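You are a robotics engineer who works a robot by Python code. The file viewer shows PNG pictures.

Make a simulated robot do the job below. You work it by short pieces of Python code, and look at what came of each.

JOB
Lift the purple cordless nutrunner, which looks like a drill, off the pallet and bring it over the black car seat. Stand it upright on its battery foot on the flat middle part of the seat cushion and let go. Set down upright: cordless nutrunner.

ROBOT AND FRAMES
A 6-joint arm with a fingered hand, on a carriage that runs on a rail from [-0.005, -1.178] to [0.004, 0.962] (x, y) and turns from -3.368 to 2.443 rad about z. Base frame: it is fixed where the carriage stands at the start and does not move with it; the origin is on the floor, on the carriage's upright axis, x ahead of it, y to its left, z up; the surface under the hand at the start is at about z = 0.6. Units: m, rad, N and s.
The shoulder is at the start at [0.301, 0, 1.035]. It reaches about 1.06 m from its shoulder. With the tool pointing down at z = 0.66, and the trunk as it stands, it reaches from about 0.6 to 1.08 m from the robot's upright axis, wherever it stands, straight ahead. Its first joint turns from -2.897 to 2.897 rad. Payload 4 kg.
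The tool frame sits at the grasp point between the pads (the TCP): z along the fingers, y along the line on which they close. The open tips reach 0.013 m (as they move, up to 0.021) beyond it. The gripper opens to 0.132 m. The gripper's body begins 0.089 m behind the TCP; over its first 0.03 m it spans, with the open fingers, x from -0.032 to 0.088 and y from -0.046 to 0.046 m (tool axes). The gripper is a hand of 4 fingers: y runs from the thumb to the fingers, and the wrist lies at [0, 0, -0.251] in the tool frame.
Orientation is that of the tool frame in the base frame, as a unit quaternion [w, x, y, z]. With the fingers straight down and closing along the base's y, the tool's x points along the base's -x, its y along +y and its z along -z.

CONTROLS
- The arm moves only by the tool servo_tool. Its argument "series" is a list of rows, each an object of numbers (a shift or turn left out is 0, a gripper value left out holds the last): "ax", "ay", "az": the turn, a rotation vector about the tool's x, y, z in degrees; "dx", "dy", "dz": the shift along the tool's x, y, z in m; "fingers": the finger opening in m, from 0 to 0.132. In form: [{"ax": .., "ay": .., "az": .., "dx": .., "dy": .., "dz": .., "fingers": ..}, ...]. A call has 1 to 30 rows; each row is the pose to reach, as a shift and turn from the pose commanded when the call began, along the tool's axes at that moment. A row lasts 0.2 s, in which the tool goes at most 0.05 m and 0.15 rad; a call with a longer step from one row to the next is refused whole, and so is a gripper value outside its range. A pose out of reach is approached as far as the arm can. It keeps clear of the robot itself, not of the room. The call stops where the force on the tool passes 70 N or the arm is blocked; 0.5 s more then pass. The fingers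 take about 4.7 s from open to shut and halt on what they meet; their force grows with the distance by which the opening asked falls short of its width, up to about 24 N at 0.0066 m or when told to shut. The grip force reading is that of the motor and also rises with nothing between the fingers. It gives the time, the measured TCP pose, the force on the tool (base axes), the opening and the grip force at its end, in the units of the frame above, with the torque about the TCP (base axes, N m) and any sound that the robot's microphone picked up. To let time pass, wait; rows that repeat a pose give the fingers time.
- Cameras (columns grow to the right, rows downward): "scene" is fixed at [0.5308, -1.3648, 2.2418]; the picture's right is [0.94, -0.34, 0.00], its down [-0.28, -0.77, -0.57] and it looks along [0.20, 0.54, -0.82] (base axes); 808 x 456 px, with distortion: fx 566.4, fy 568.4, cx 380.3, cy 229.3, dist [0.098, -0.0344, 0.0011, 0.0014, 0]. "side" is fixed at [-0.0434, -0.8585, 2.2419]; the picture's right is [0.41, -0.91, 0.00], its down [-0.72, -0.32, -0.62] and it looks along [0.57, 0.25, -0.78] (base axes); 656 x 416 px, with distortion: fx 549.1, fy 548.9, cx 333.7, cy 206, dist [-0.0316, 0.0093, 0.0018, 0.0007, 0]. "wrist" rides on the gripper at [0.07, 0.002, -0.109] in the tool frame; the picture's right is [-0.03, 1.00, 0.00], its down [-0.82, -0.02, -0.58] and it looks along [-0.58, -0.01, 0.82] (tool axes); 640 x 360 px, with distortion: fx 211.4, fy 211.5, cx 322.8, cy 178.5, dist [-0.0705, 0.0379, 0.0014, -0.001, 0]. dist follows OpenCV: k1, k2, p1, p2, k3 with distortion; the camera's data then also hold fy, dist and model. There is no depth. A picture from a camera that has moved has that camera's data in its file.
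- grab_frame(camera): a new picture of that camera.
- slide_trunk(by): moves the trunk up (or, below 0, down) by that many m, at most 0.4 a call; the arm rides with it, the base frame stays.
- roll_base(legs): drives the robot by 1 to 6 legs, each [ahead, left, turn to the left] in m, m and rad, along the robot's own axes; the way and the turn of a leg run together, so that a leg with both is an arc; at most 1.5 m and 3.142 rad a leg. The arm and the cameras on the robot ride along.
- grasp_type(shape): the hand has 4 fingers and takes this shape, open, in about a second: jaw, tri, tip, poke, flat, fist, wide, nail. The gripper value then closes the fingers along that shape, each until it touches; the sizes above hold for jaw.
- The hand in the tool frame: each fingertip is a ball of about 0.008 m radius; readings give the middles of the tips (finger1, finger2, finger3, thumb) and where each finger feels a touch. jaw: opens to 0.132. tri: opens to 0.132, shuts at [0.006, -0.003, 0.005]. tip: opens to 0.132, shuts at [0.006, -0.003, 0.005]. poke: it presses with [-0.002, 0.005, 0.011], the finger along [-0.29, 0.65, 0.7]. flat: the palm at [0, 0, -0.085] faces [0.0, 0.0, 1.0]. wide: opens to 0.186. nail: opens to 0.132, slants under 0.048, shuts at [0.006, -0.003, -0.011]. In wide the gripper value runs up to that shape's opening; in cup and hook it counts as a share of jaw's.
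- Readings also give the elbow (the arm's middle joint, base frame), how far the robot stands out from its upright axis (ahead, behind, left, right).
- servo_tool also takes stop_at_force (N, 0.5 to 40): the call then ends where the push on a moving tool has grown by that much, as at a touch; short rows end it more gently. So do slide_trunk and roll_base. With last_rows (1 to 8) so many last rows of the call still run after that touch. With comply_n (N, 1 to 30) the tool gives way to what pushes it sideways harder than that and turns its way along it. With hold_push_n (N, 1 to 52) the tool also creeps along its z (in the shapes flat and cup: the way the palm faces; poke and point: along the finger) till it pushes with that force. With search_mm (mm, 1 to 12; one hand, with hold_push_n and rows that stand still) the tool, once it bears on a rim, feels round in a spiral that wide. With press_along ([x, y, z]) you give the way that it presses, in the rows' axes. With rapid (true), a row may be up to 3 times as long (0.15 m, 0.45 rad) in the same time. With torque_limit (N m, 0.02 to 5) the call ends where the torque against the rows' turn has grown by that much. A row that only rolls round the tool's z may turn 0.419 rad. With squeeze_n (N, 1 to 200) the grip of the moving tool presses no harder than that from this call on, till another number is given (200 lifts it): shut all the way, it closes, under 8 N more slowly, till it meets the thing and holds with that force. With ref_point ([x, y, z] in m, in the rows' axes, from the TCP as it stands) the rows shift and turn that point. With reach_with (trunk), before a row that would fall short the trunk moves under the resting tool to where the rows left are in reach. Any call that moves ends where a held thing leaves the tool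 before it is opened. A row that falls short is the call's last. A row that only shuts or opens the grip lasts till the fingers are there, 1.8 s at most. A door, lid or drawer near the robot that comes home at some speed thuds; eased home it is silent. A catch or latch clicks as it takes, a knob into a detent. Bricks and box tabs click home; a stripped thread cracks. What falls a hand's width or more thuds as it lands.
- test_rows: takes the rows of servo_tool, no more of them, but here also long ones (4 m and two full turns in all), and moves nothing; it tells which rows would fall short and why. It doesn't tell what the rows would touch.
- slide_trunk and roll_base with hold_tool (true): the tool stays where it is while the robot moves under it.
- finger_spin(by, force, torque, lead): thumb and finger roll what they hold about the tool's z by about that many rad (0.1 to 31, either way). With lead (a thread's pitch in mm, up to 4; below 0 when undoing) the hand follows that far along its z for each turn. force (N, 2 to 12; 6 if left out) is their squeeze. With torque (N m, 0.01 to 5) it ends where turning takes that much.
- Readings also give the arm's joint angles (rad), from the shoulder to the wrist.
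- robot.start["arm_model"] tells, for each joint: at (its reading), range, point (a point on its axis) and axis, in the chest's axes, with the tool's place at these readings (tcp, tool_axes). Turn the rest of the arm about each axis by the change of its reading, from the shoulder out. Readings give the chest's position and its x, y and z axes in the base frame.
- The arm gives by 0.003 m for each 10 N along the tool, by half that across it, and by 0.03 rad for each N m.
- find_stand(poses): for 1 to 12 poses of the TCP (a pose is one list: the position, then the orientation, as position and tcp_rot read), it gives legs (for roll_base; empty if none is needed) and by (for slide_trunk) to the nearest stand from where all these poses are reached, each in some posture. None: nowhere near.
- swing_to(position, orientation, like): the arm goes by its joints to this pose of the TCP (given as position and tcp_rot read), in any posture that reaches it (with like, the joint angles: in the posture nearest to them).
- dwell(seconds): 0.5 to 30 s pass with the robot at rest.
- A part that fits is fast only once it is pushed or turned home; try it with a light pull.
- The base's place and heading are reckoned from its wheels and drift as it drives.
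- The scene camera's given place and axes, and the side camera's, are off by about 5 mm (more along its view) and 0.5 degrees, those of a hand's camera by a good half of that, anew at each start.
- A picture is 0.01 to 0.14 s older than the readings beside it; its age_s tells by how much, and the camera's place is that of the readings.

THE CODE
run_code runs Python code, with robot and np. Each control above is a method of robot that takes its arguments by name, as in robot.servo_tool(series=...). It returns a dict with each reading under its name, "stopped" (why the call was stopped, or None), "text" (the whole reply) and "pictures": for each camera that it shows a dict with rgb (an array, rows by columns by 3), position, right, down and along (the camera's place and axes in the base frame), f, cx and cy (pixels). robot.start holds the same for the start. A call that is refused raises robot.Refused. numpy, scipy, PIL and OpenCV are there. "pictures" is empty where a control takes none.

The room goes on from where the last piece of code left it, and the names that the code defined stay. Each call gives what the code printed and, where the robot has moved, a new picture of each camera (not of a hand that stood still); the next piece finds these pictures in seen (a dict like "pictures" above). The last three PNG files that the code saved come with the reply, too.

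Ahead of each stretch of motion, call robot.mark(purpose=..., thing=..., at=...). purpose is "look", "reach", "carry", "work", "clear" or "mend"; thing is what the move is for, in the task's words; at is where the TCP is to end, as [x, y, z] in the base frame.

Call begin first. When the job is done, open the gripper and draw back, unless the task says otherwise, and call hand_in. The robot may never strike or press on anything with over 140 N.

Request:
begin()

```text
The code runs in /workdir/runs/start0.
t: 0.0
position: [0.7091, 0.2412, 1.0212]
tcp_rot: [0.0, 0.0, 1.0, 0.0]
contact_force: [-0.4, 0.3, -0.2]
ft_torque: [0.02, 0.0, -0.01]
opening: 0.1317
grasp_force: 0.0
shape: jaw
fingertips: [[0.0173, 0.0739, 0.0048], [-0.0185, 0.0735, 0.0051], [-0.0181, -0.074, 0.005], [0.0178, -0.0737, 0.0055]]
joint angles: [-0.534, 0.227, 0.0, 1.906, 0.0, 1.009, -1.037]
elbow: [0.4165, 0.0713, 1.4397]
trunk travel left (down, up): [-0.35, 0.278]
robot x, y, heading: [0.0025, -0.0009, -0.002]
stands out: [0.769, 0.3, 1.192, 1.409]
chest position: [0.3005, -0.0007, 1.0344]
chest axes: [[1.0, 0.0, 0.0], [0.0, 1.0, 0.0], [0.0, 0.0, 1.0]]
at 0 s; pictures: scene, wrist, side
```

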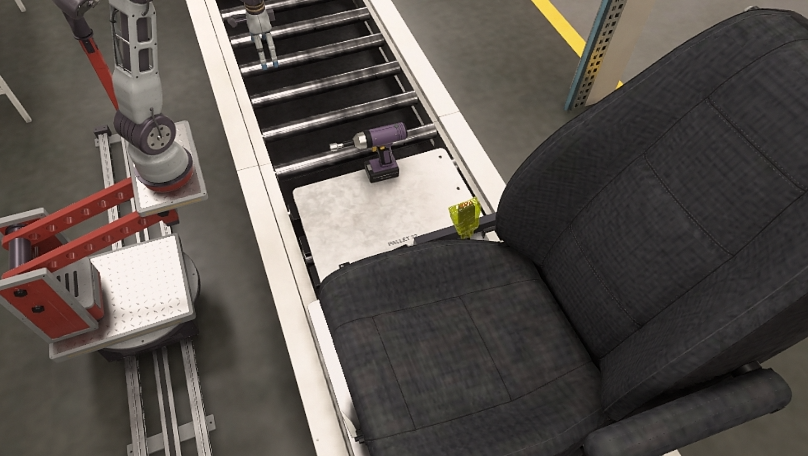

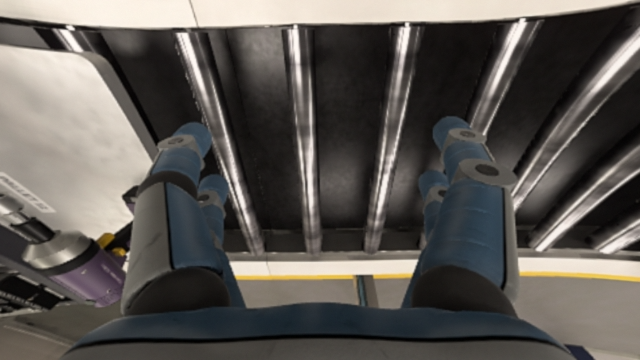

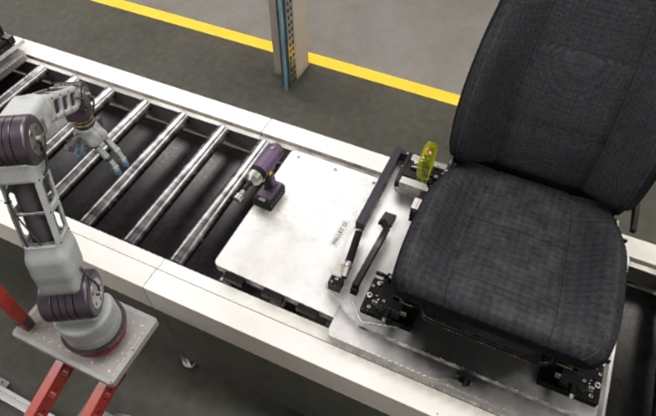

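```python
import cv2, numpy as np
from PIL import Image
S=robot.start
print(S.keys())
print(S['arm_model'])
P=S['pictures']
for k,v in P.items(): print(k,{a:b for a,b in v.items() if a!='rgb'})
def crop(p,x0,y0,x1,y1,s,name,step=10):
    im=cv2.resize(p['rgb'][y0:y1,x0:x1],None,fx=s,fy=s,interpolation=cv2.INTER_CUBIC).copy()
    for x in range((x0//step+1)*step,x1,step):
        X=int((x-x0+.5)*s); cv2.line(im,(X,0),(X,8),(0,255,0),1); cv2.putText(im,str(x),(X-12,20),0,.4,(0,255,0),1)
    for y in range((y0//step+1)*step,y1,step):
        Y=int((y-y0+.5)*s); cv2.line(im,(0,Y),(8,Y),(0,255,0),1); cv2.putText(im,str(y),(10,Y+4),0,.4,(0,255,0),1)
    Image.fromarray(im).save(name); return im
crop(P['scene'],320,105,430,195,10,'a.png'); crop(P['side'],215,130,315,220,10,'b.png'); crop(P['wrist'],0,170,180,330,6,'c.png');
```

```text
dict_keys(['stopped', 'text', 't', 'position', 'tcp_rot', 'contact_force', 'ft_torque', 'opening', 'grasp_force', 'shape', 'fingertips', 'joint angles', 'elbow', 'trunk travel left (down, up)', 'robot x, y, heading', 'stands out', 'chest position', 'chest axes', 'pictures', 'arm_model'])
{'at': [-0.53337, 0.22619, 0.0, 1.9066, 0.0, 1.0088, -1.03742], 'range': [[-2.86234, 2.86234], [-1.46608, 2.05949], [0.0, 0.0], [0.03491, 2.56563], [-2.86234, 2.86234], [-2.00713, 2.00713], [-3.00197, 3.00197]], 'point': [[0.0, 0.0, -0.1625], [0.0, 0.0, 0.0], [0.0246, 0.0145, 0.124], [0.1155, 0.0682, 0.4042], [0.2215, 0.1308, 0.374], [0.4078, 0.2408, 0.2378], [0.4078, 0.2408, 0.1678]], 'axis': [[0.0, 0.0, -1.0], [-0.5084, 0.8611, 0.0], [0.0, 0.0, 0.0], [-0.5084, 0.8611, 0.0], [0.7287, 0.4302, -0.5329], [-0.5084, 0.8611, 0.0], [0.0, -0.0001, -1.0]], 'slides': [False, False, False, False, False, False, False], 'tcp': [0.4078, 0.2408, -0.0136], 'tool_axes': [[-1.0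, 0.0, 0.0], [0.0, 1.0, -0.0001], [0.0, -0.0001, -1.0]]}
scene {'position': array([ 0.5308, -1.3648,  2.2418]), 'right': array([ 0.9397, -0.342 ,  0.    ]), 'down': array([-0.2807, -0.7711, -0.5715]), 'along': array([ 0.1955,  0.5371, -0.8206]), 'f': 566.4, 'cx': 380.3, 'cy': 229.3, 'fy': 568.4, 'dist': array([ 0.098 , -0.0344,  0.0011,  0.0014,  0.    ]), 'model': 'radial', 'age_s': 0.075}
wrist {'position': array([0.6396, 0.2415, 1.1297]), 'right': array([0.0277, 0.9996, 0.0014]), 'down': array([ 0.8156, -0.0234,  0.5782]), 'along': array([ 0.578 , -0.0149, -0.8159]), 'f': 211.4, 'cx': 322.8, 'cy': 178.5, 'fy': 211.5, 'dist': array([-0.0705,  0.0379,  0.0014, -0.001 ,  0.    ]), 'model': 'radial', 'age_s': 0.077}
side {'position': array([-0.0434, -0.8585,  2.2419]), 'right': array([ 0.4061, -0.9138,  0.    ]), 'down': array([-0.7167, -0.3185, -0.6204]), 'along': array([ 0.5669,  0.252 , -0.7843]), 'f': 549.1, 'cx': 333.7, 'cy': 206.0, 'fy': 548.9, 'dist': array([-0.0316,  0.0093,  0.0018,  0.0007,  0.    ]), 'model': 'radial', 'age_s': 0.083}
at 0 s; pictures: a.png, b.png, c.png
```

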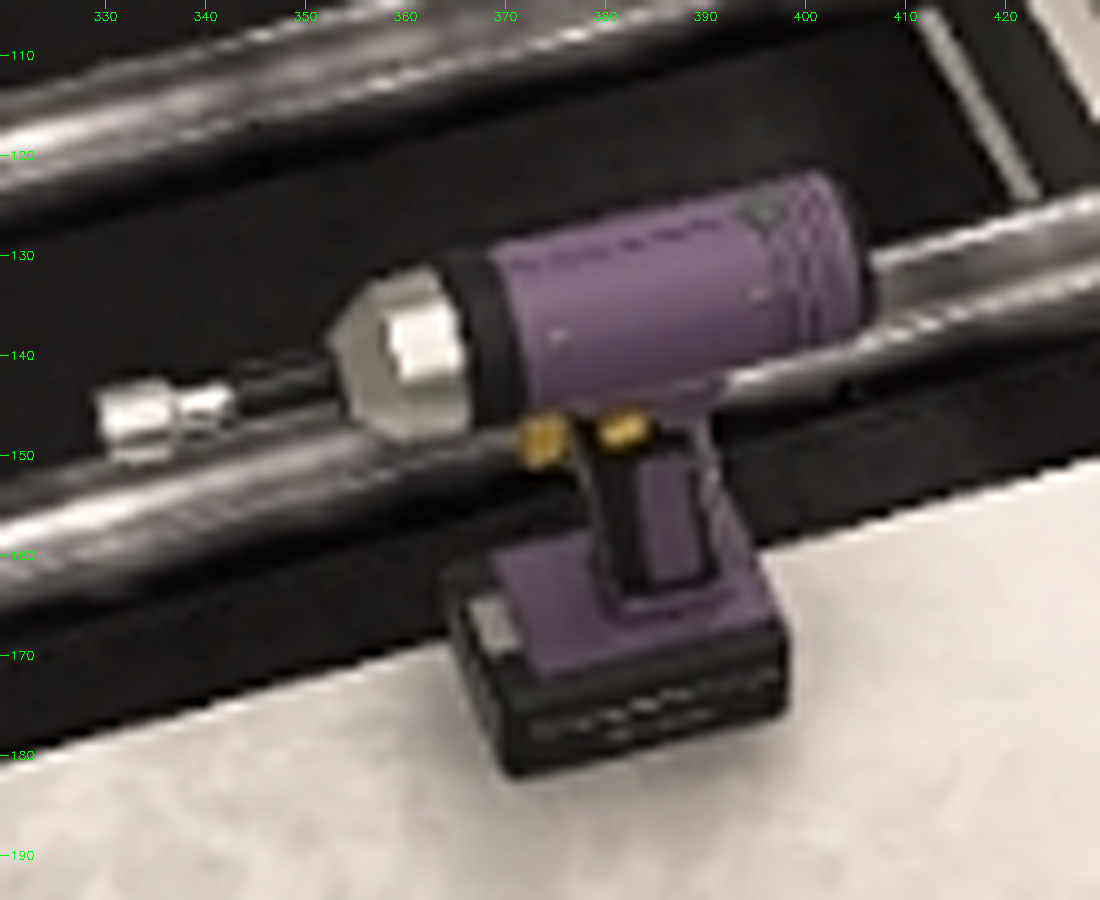

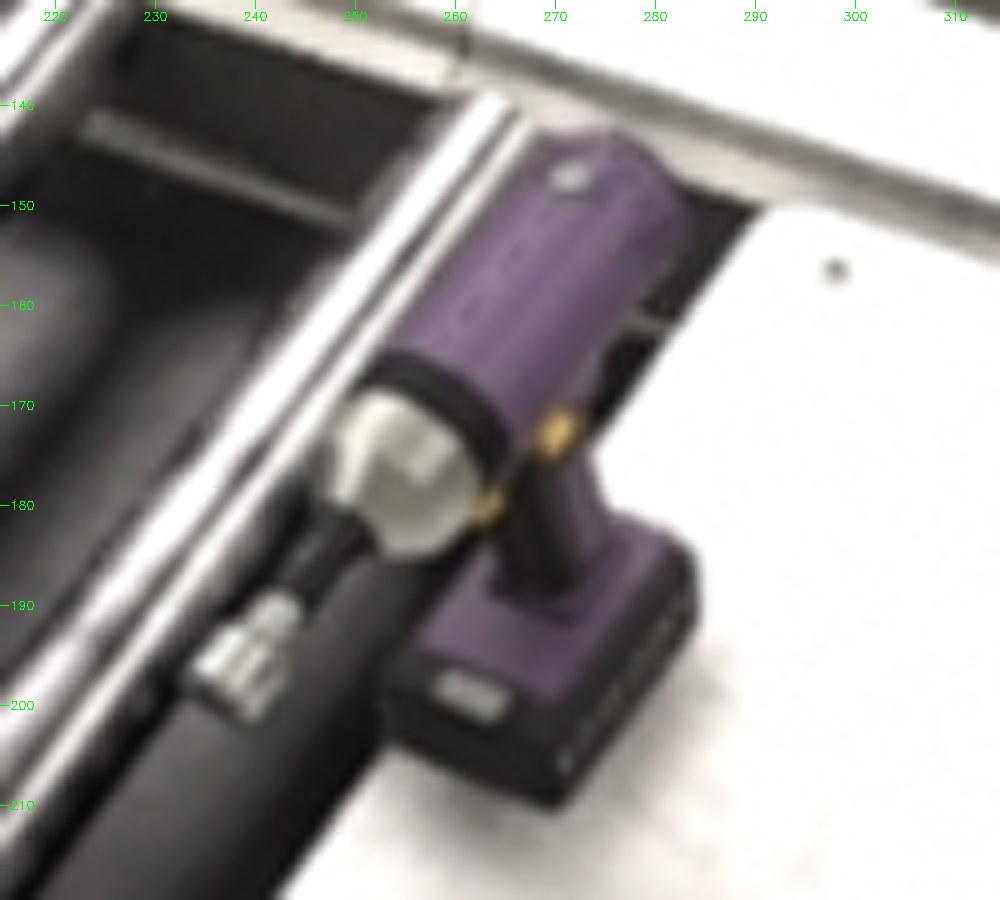

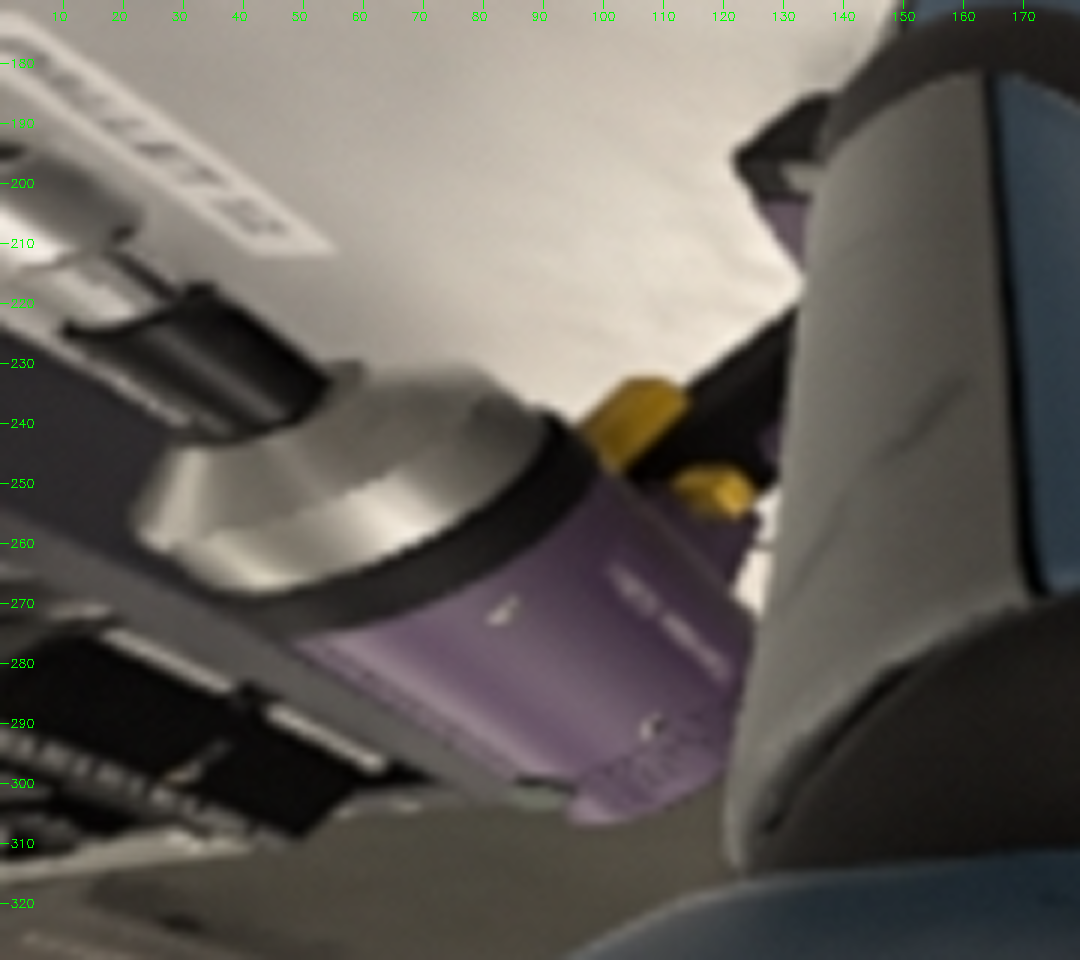

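```python
def K(p): return np.array([[p['f'],0,p['cx']],[0,p['fy'],p['cy']],[0,0,1.]])
def Rm(p): return np.array([p['right'],p['down'],p['along']])
def ray(p,uv):
    n=cv2.undistortPointsIter(np.array([[uv]],float),K(p),np.array(p['dist'],float),None,None,(3,100,1e-9))[0,0] if hasattr(cv2,'undistortPointsIter') else cv2.undistortPoints(np.array([[uv]],float),K(p),np.array(p['dist'],float))[0,0]
    d=Rm(p).T@np.array([n[0],n[1],1]); return np.array(p['position']),d/np.linalg.norm(d)
def proj(p,X):
    X=np.atleast_2d(X).astype(float); c=(X-p['position'])@Rm(p).T
    return cv2.projectPoints(c,np.zeros(3),np.zeros(3),K(p),np.array(p['dist'],float))[0][:,0]
def tri(*obs):
    A=np.zeros((3,3));b=np.zeros(3)
    for p,uv in obs:
        o,d=ray(p,uv);M=np.eye(3)-np.outer(d,d);A+=M;b+=M@o
    X=np.linalg.solve(A,b); return X.round(4),[ (proj(p,X)[0]-uv).round(1).tolist() for p,uv in obs]
def onz(p,uv,z):
    o,d=ray(p,uv); return (o+d*(z-o[2])/d[2]).round(4)
sc,sd,w0=P['scene'],P['side'],P['wrist']
for n,a,b in [('led',(396,125.5),(271.3,147.2)),('fwd',(382,147.3),(270.2,172.7)),('trigger',(373.8,148.5),(263,180)),('batbtn',(369,167),(261.5,199)),('batcorner',(370.5,182.3),(270,210.7)),('batcorner2',(398.5,175.5),(284.5,191.5)),('socket',(333,146.5),(238.5,196.5)),('purple corner',(373.5,171.8),(269.5,199.3)),('purple corner2',(368.7,160.3),(256.5,193.5)),('hole',(441,157),(298,156.5))]:
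    print(n,tri((sc,a),(sd,b)))
print(tri((sc,(396,125.5)),(sd,(271.3,147.2)),(w0,(89,302))))
print(tri((sc,(373.8,148.5)),(sd,(263,180)),(w0,(104,238))))
print(tri((sc,(333,146.5)),(sd,(238.5,196.5)),(w0,(6,205))))
def gam(p,g=.55):
    q=dict(p); q['rgb']=(255*(p['rgb']/255.)**g).astype(np.uint8); return q
def stretch(p,lo=10,hi=110):
    q=dict(p); q['rgb']=np.clip((p['rgb'].astype(float)-lo)*255/(hi-lo),0,255).astype(np.uint8); return q
crop(stretch(sc),290,180,660,456,3,'a.png',20); crop(stretch(sd),370,130,656,400,4,'b.png',20);
```

```text
led (array([ 1.0215, -0.1641,  0.9585]), [[0.3, -1.1], [0.3, 1.0]])
fwd (array([ 0.9679, -0.1824,  0.8973]), [[0.3, -1.1], [0.3, 1.0]])
trigger (array([ 0.9454, -0.165 ,  0.8796]), [[0.1, -0.4], [0.1, 0.4]])
batbtn (array([ 0.9303, -0.1581,  0.7907]), [[0.3, -1.0], [0.3, 1.0]])
batcorner (array([ 0.9239, -0.1902,  0.7498]), [[0.3, -1.1], [0.3, 1.0]])
batcorner2 (array([ 1.0244, -0.1938,  0.7465]), [[0.2, -0.7], [0.2, 0.6]])
socket (array([ 0.8134, -0.1584,  0.9339]), [[0.3, -1.2], [0.4, 1.2]])
purple corner (array([ 0.9367, -0.1862,  0.7951]), [[0.3, -1.2], [0.4, 1.1]])
purple corner2 (array([ 0.9373, -0.1364,  0.8003]), [[0.4, -1.3], [0.4, 1.2]])
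hole (array([ 1.198 , -0.1618,  0.7432]), [[0.3, -1.1], [0.3, 1.0]])
(array([ 1.0156, -0.1694,  0.9618]), [[-0.8, -0.3], [0.8, 2.0], [1.3, 4.1]])
(array([ 0.9409, -0.1693,  0.8839]), [[-0.7, -0.1], [0.5, 0.9], [1.1, 2.0]])
(array([ 0.8135, -0.1561,  0.9297]), [[0.2, -0.8], [-0.1, 1.8], [0.3, 2.7]])
at 0 s; pictures: a.png, b.png
```

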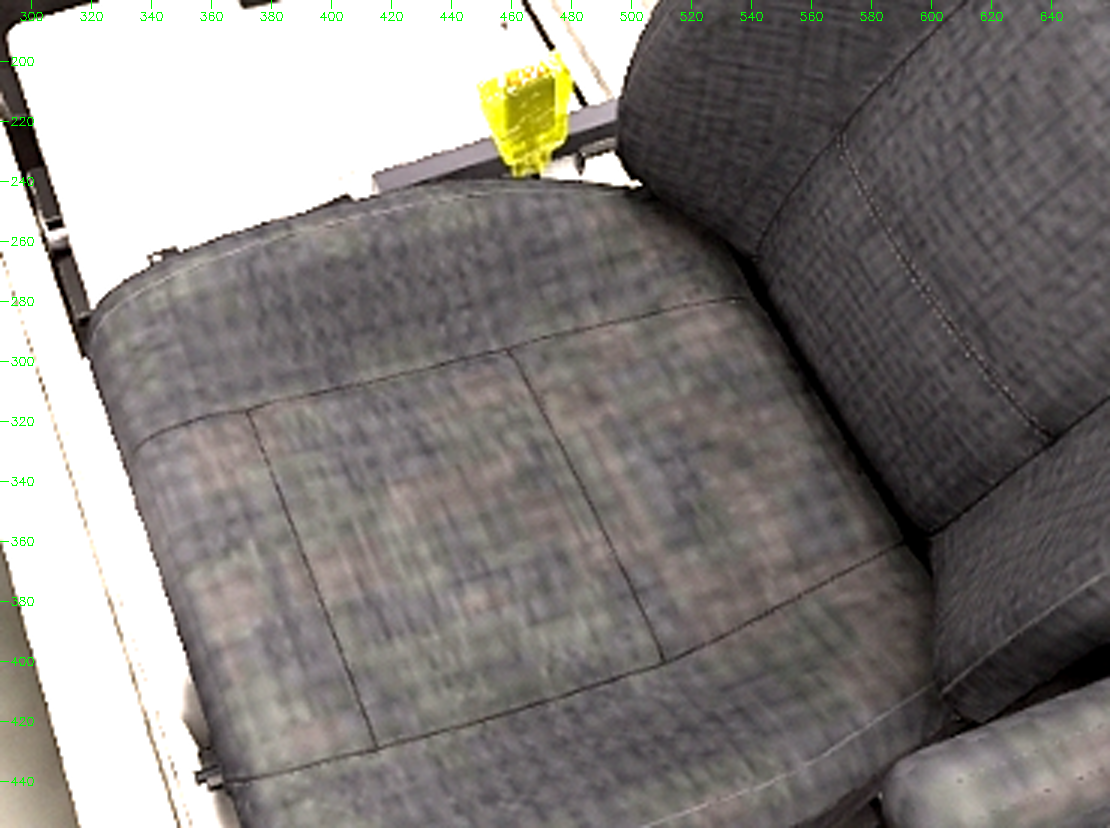

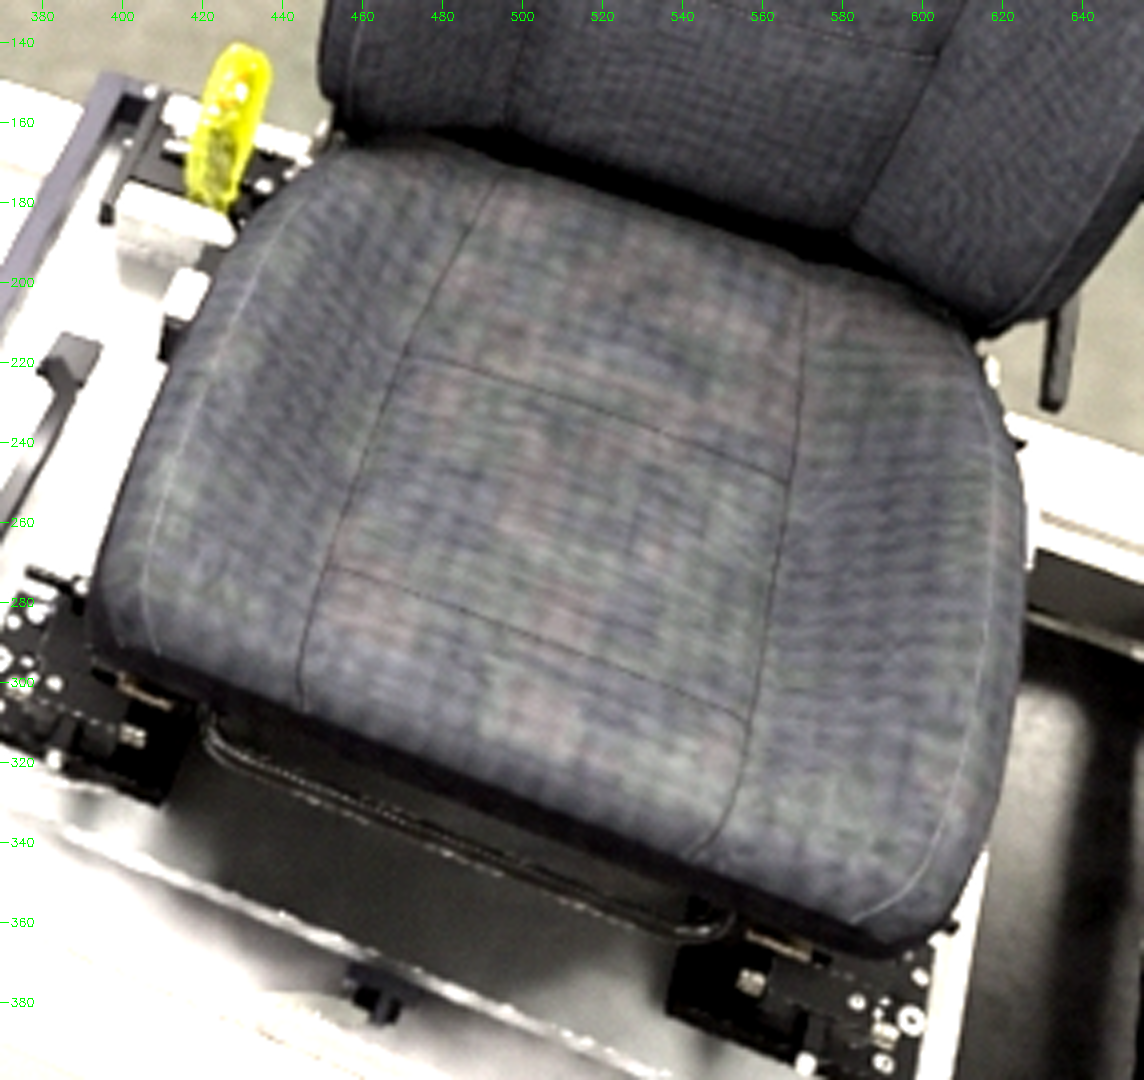

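```python
C=[]
for a,b in [((372,316.3),(451.6,271.4)),((459,296),(470.6,218.4)),((511,400),(566.9,250.6)),((415.7,429.3),(556.9,310.6)),((538,278.5),(494,173)),((591,360),(570.5,196)),((641,325),(603.5,144)),((464,205),(429.5,147))]:
    r=tri((sc,a),(sd,b));print(r);C.append(r[0])
C=np.array(C)
print(C[:4].mean(0))
A=np.c_[C[:4,:2],np.ones(4)];print(np.linalg.lstsq(A,C[:4,2],rcond=None)[0])
# average several frames to reduce grain
def avg(cam,n=8):
    fr=[robot.grab_frame(camera=cam) for _ in range(n)]
    ps=[f['pictures'][cam] for f in fr]
    q=dict(ps[0]); q['rgb']=np.mean([p['rgb'] for p in ps],0).round().astype(np.uint8); q['f32']=np.mean([p['rgb'] for p in ps],0); return q
sca=avg('scene',5);sda=avg('side',5)
crop(stretch(sca,20,90),290,180,660,456,3,'a.png',20); crop(stretch(sda,20,90),370,130,656,400,4,'b.png',20);
```

```text
(array([ 0.7042, -0.836 ,  1.1124]), [[0.2, -0.5], [0.1, 0.4]])
(array([ 0.9197, -0.8339,  1.063 ]), [[0.0, -0.1], [-0.0, 0.0]])
(array([ 0.9189, -1.0896,  1.0637]), [[0.0, -0.1], [-0.0, 0.0]])
(array([ 0.7049, -1.0878,  1.1069]), [[0.1, -0.5], [0.1, 0.3]])
(array([ 1.1179, -0.8515,  1.0539]), [[-0.2, 0.5], [-0.2, -0.5]])
(array([ 1.1229, -1.069 ,  1.0535]), [[-0.4, 1.3], [-0.5, -1.0]])
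(array([ 1.1544, -1.0867,  1.2398]), [[-0.6, 1.7], [-0.6, -1.3]])
(array([ 0.9882, -0.6789,  1.2   ]), [[0.8, -2.6], [0.7, 2.2]])
[ 0.811925 -0.961825  1.0865  ]
[-0.21565417  0.00941111  1.27064685]
at 0 s; pictures: a.png, b.png
```

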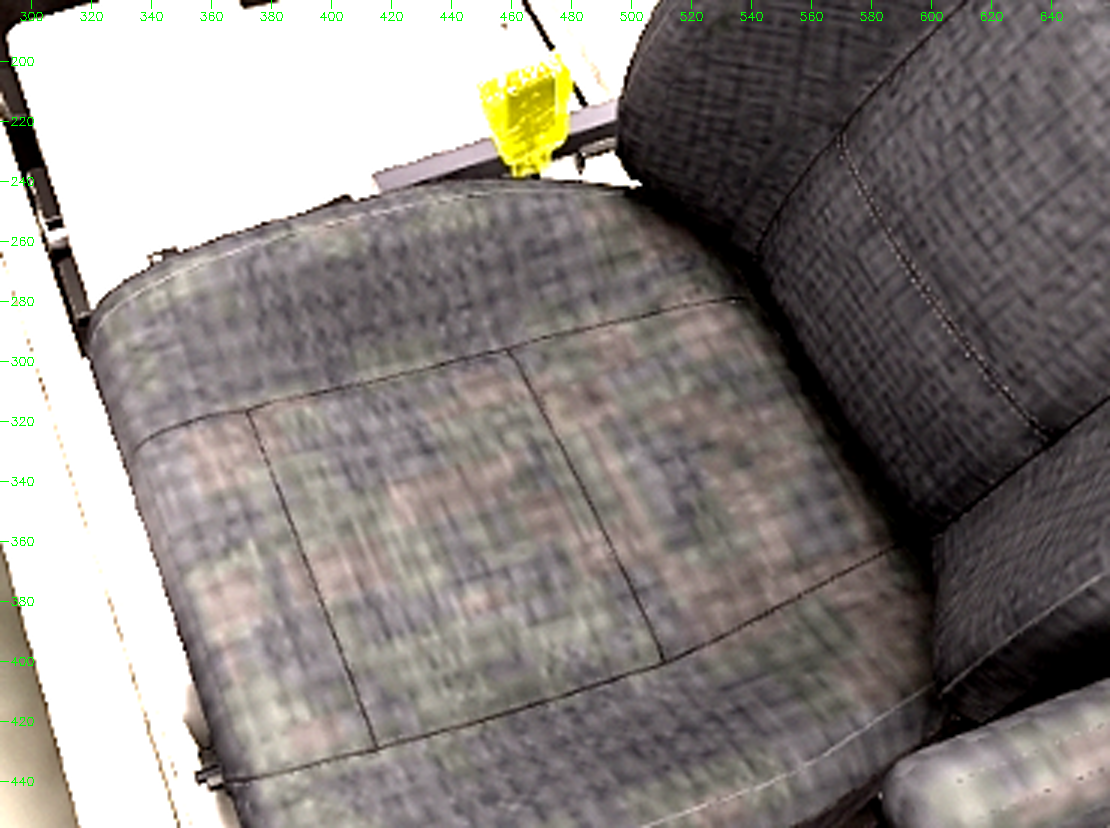

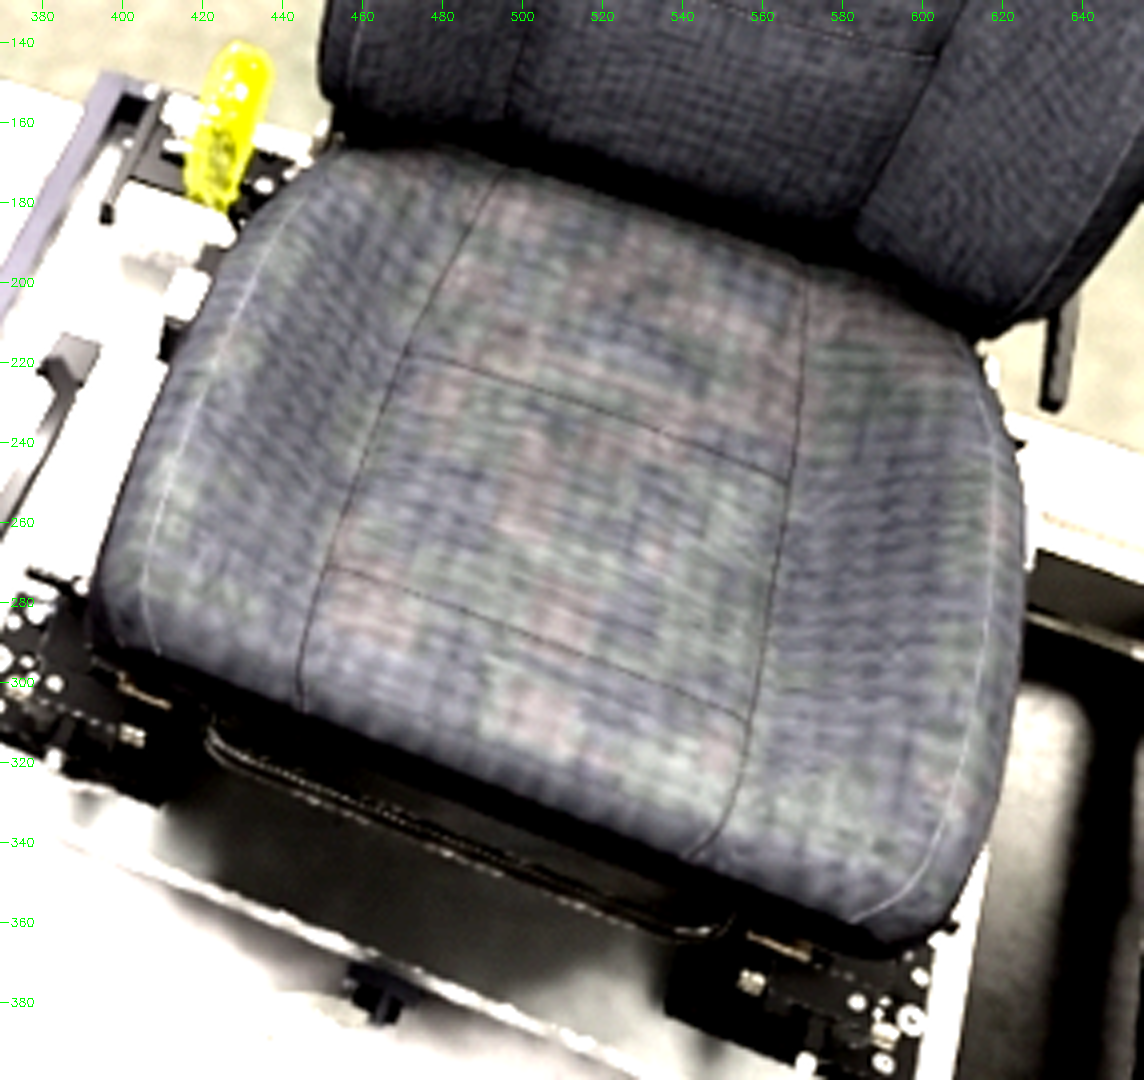

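```python
from scipy import ndimage as ndi
def samp(img,uv): 
    return np.stack([ndi.map_coordinates(img[...,c],[uv[:,1],uv[:,0]],order=3,mode='nearest') for c in range(img.shape[2])],-1)
def trace(p,pts,w=2.5):
    g=p['f32'].mean(2,keepdims=True); pts=np.array(pts,float); out=[]
    for a,b in zip(pts[:-1],pts[1:]):
        L=np.linalg.norm(b-a);t=(b-a)/L;n=np.array([-t[1],t[0]])
        for s in np.arange(0,L,2.):
            o=np.arange(-w,w+.01,.1)
            v=sum(samp(g,a+t*(s+k)+o[:,None]*n)[:,0] for k in np.arange(-3,3.1,1))
            out.append(a+t*s+n*o[v.argmin()])
    return np.array(out)
f1=lambda l:[(290+x/3-.33,180+y/3-.33) for x,y in l]
f2=lambda l:[(370+x/4-.375,130+y/4-.375) for x,y in l]
Lsc=trace(sca,f1([(138,445),(180,422),(247,410),(380,380),(508,349),(600,323),(700,301),(742,297)]))
Rsc=trace(sca,f1([(230,781),(290,770),(378,749),(520,707),(664,661),(780,603),(850,566),(900,543)]))
Lsd=trace(sda,f2([(301,700),(302,650),(328,567),(365,455),(404,355),(445,265),(480,207),(498,175)]))
Rsd=trace(sda,f2([(715,835),(737,785),(749,724),(770,600),(789,484),(801,390),(805,320),(803,270)]))
def prof(A,B):
    Bd=np.array([ndi.gaussian_filter1d(B[:,i],1.5,mode='nearest') for i in (0,1)]).T
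    t=np.linspace(0,len(Bd)-1,len(Bd)*20);Bd=np.array([np.interp(t,np.arange(len(Bd)),Bd[:,i]) for i in (0,1)]).T
    rb=np.array([ray(sd,u)[1] for u in Bd]); base=sd['position']-sc['position']; out=[]
    for u in A:
        n=np.cross(base,ray(sc,u)[1]); e=np.abs(rb@n); j=e.argmin(); out.append(tri((sc,u),(sd,Bd[j]))[0])
    return np.array(out)
pl=prof(Lsc,Lsd);pr=prof(Rsc,Rsd)
print(pl[::4]);print(pr[::4])
```

```text
[[ 0.6198 -0.8408  1.123 ]
 [ 0.6363 -0.8377  1.1248]
 [ 0.6532 -0.8361  1.1227]
 [ 0.6709 -0.835   1.1199]
 [ 0.6891 -0.8343  1.1127]
 [ 0.7045 -0.8339  1.106 ]
 [ 0.7226 -0.8333  1.1048]
 [ 0.7415 -0.8326  1.0977]
 [ 0.7602 -0.8327  1.0937]
 [ 0.7792 -0.8327  1.0892]
 [ 0.7986 -0.8327  1.0834]
 [ 0.8165 -0.8326  1.08  ]
 [ 0.8358 -0.8328  1.0772]
 [ 0.8554 -0.8329  1.0734]
 [ 0.8747 -0.8331  1.0721]
 [ 0.8947 -0.8332  1.0682]
 [ 0.915  -0.8335  1.0636]
 [ 0.9337 -0.8346  1.0647]
 [ 0.952  -0.8363  1.0678]
 [ 0.972  -0.8379  1.0649]
 [ 0.9909 -0.8398  1.0663]
 [ 1.0093 -0.842   1.0673]
 [ 1.0289 -0.844   1.0661]
 [ 1.0473 -0.8464  1.0687]
 [ 1.0664 -0.8488  1.0689]
 [ 1.0808 -0.8509  1.0694]
 [ 1.1035 -0.8512  1.0584]]
[[ 0.6085 -1.0793  1.1391]
 [ 0.6223 -1.0804  1.1206]
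 [ 0.6369 -1.0827  1.118 ]
 [ 0.6488 -1.0844  1.1182]
 [ 0.6642 -1.0857  1.1175]
 [ 0.6799 -1.0865  1.1144]
 [ 0.6962 -1.0874  1.1072]
 [ 0.7086 -1.0875  1.1042]
 [ 0.7249 -1.088   1.1009]
 [ 0.7414 -1.0887  1.0968]
 [ 0.7582 -1.0891  1.0924]
 [ 0.7753 -1.0896  1.0874]
 [ 0.7923 -1.0896  1.0836]
 [ 0.8083 -1.0897  1.0797]
 [ 0.8256 -1.0897  1.0764]
 [ 0.8431 -1.0901  1.0731]
 [ 0.8603 -1.0901  1.0715]
 [ 0.8781 -1.0902  1.0683]
 [ 0.8959 -1.09    1.0656]
 [ 0.9145 -1.0899  1.0607]
 [ 0.9287 -1.0896  1.0603]
 [ 0.9453 -1.0885  1.0631]
 [ 0.963  -1.0875  1.0627]
 [ 0.9804 -1.0855  1.0637]
 [ 0.9979 -1.0837  1.0643]
 [ 1.0138 -1.0819  1.0652]
 [ 1.0319 -1.0799  1.065 ]
 [ 1.05   -1.0777  1.0653]
 [ 1.0693 -1.0749  1.0632]
 [ 1.0861 -1.0722  1.0583]
 [ 1.1002 -1.0728  1.0658]]
at 0 s; pictures: none, as the robot has not moved
```

```python
xs=np.arange(.62,1.14,.002);ys=np.arange(-1.2,-.72,.002)
X,Y=np.meshgrid(xs,ys)
Z0=np.interp(X,[.6,.705,.92,1.12],[1.115,1.11,1.063,1.05])
def pre(p):
    f=p['f32']; g=f.mean(2); 
    return np.stack([g,(f[...,0]-f[...,1]),(f[...,2]-f[...,1])],-1).astype(np.float32)
I1,I2=pre(sca),pre(sda)
def warp(p,I,Z):
    uv=proj(p,np.stack([X,Y,Z],-1).reshape(-1,3)).reshape(X.shape+(2,)).astype(np.float32)
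    return cv2.remap(I,uv[...,0],uv[...,1],cv2.INTER_CUBIC)
def bp(a): return ndi.gaussian_filter(a,(1,1,0))-ndi.gaussian_filter(a,(6,6,0))
dz=np.arange(-.04,.07,.002);cost=[]
for d in dz:
    a=bp(warp(sc,I1,Z0+d));b=bp(warp(sd,I2,Z0+d))
    G=lambda v:ndi.gaussian_filter(v.sum(-1),(10,6))
    cost.append(G(a*b)/np.sqrt(G(a*a)*G(b*b)))
cost=np.array(cost);j=cost.argmax(0);Zs=Z0+dz[j]
np.set_printoptions(linewidth=200,suppress=True)
print('   ',ys[20::20].round(2))
for i in range(0,len(xs),10): print(round(xs[i],2),Zs[20::20,i].round(3),cost.max(0)[80:160,i].mean().round(2))
```

```text
[-1.16 -1.12 -1.08 -1.04 -1.   -0.96 -0.92 -0.88 -0.84 -0.8  -0.76]
0.62 [1.096 1.084 1.126 1.13  1.13  1.132 1.082 1.132 1.084 1.084 1.08 ] 0.73
0.64 [1.183 1.167 1.125 1.131 1.131 1.133 1.133 1.133 1.127 1.137 1.099] 0.76
0.66 [1.182 1.152 1.124 1.13  1.132 1.132 1.132 1.132 1.126 1.136 1.14 ] 0.8
0.68 [1.177 1.133 1.119 1.125 1.129 1.129 1.129 1.127 1.121 1.131 1.151] 0.69
0.7 [1.12  1.122 1.114 1.118 1.122 1.122 1.122 1.122 1.116 1.112 1.154] 0.79
0.72 [1.103 1.111 1.111 1.115 1.117 1.119 1.119 1.117 1.113 1.115 1.153] 0.84
0.74 [1.134 1.098 1.104 1.108 1.112 1.114 1.114 1.11  1.106 1.108 1.156] 0.83
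0.76 [1.122 1.162 1.098 1.104 1.106 1.108 1.108 1.106 1.1   1.098 1.154] 0.84
0.78 [1.11  1.156 1.094 1.098 1.102 1.104 1.104 1.102 1.098 1.096 1.152] 0.88
0.8 [1.141 1.095 1.089 1.093 1.097 1.097 1.097 1.097 1.091 1.101 1.145] 0.88
0.82 [1.155 1.089 1.085 1.089 1.091 1.093 1.093 1.093 1.087 1.091 1.131] 0.89
0.84 [1.148 1.08  1.08  1.086 1.088 1.09  1.09  1.088 1.082 1.08  1.142] 0.89
0.86 [1.138 1.076 1.078 1.082 1.084 1.086 1.086 1.084 1.078 1.076 1.14 ] 0.92
0.88 [1.132 1.074 1.074 1.078 1.082 1.082 1.084 1.082 1.076 1.082 1.138] 0.92
0.9 [1.125 1.067 1.069 1.075 1.077 1.079 1.079 1.077 1.073 1.077 1.131] 0.91
0.92 [1.121 1.065 1.065 1.071 1.073 1.075 1.075 1.075 1.071 1.025 1.115] 0.93
0.94 [1.116 1.066 1.066 1.072 1.074 1.076 1.076 1.074 1.072 1.076 1.126] 0.94
0.96 [1.108 1.068 1.066 1.072 1.074 1.076 1.076 1.074 1.07  1.08  1.12 ] 0.97
0.98 [1.103 1.071 1.067 1.071 1.075 1.075 1.075 1.073 1.069 1.083 1.115] 0.96
1.0 [1.1   1.07  1.066 1.07  1.074 1.076 1.076 1.074 1.07  1.08  1.106] 0.96
1.02 [1.096 1.074 1.066 1.07  1.074 1.074 1.074 1.074 1.07  1.086 1.09 ] 0.96
1.04 [1.073 1.075 1.069 1.071 1.073 1.075 1.075 1.073 1.073 1.083 1.077] 0.97
1.06 [1.066 1.074 1.068 1.072 1.074 1.074 1.076 1.074 1.074 1.084 1.034] 0.95
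1.08 [1.059 1.099 1.069 1.071 1.073 1.075 1.075 1.073 1.073 1.083 1.029] 0.91
1.1 [1.047 1.091 1.065 1.067 1.069 1.071 1.071 1.069 1.067 1.097 1.103] 0.78
1.12 [1.04  1.088 1.09  1.062 1.068 1.07  1.07  1.068 1.094 1.086 1.09 ] 0.78
at 0 s; pictures: none, as the robot has not moved
```

```python
from scipy.spatial.transform import Rotation as Ro
def Rq(q): return Ro.from_quat([q[1],q[2],q[3],q[0]]).as_matrix()
def qR(R):
    q=Ro.from_matrix(R).as_quat(); return [q[3],q[0],q[1],q[2]]
tips=np.array(S['position'])+np.array(S['fingertips'])@Rq(S['tcp_rot']).T
def over(p,box,s,name,pts=None,lines=None,step=10):
    im=crop(p,*box,s,name,step)
    T=lambda X:((proj(p,X)-box[:2]+.5)*s).round().astype(np.int32)
    if pts is not None:
        for u in T(pts): cv2.circle(im,tuple(int(v) for v in u),3,(255,0,0),-1)
    for l in lines or []: cv2.polylines(im,[T(l)],False,(0,255,255),1,cv2.LINE_AA)
    Image.fromarray(im).save(name); return im
a=over(gam(sca),(225,10,305,90),8,'a.png',tips);b=over(gam(sda),(65,110,145,190),8,'a.png',tips)
Image.fromarray(np.hstack([a,b])).save('a.png')
over(w0,(0,0,640,360),2,'b.png',tips,step=40)
print(robot.find_stand(poses=[[.97,-.16,.915,0,0,1,0]]))
print(robot.find_stand(poses=[[.98,-.96,1.24,0,0,1,0],[.98,-.96,1.36,0,0,1,0],[.85,-.8,1.4,0,0,1,0]]))
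for n,a_,b_ in [('conv seam near out',(238,171),(143,288)),('conv seam near in',(259,167),(162,263))]:
    print(n,tri((sc,a_),(sd,b_)))
crop(gam(sca),0,0,808,456,2,'c.png',40);
```

```text
{'stopped': None, 'text': 'legs: [[-0.0003, -0.0791, 0.0]]\nby: 0.0', 'legs': [[-0.0003, -0.0791, 0.0]], 'by': 0.0, 'pictures': {}}
{'stopped': None, 'text': 'legs: None\nby: None', 'legs': None, 'by': None, 'pictures': {}}
conv seam near out (array([0.5114, 0.0556, 0.7026]), [[0.3, -1.1], [0.4, 1.2]])
conv seam near in (array([0.5886, 0.0182, 0.7483]), [[1.0, -3.8], [1.5, 3.9]])
at 0 s; pictures: scene, wrist, side, a.png, b.png, c.png
```

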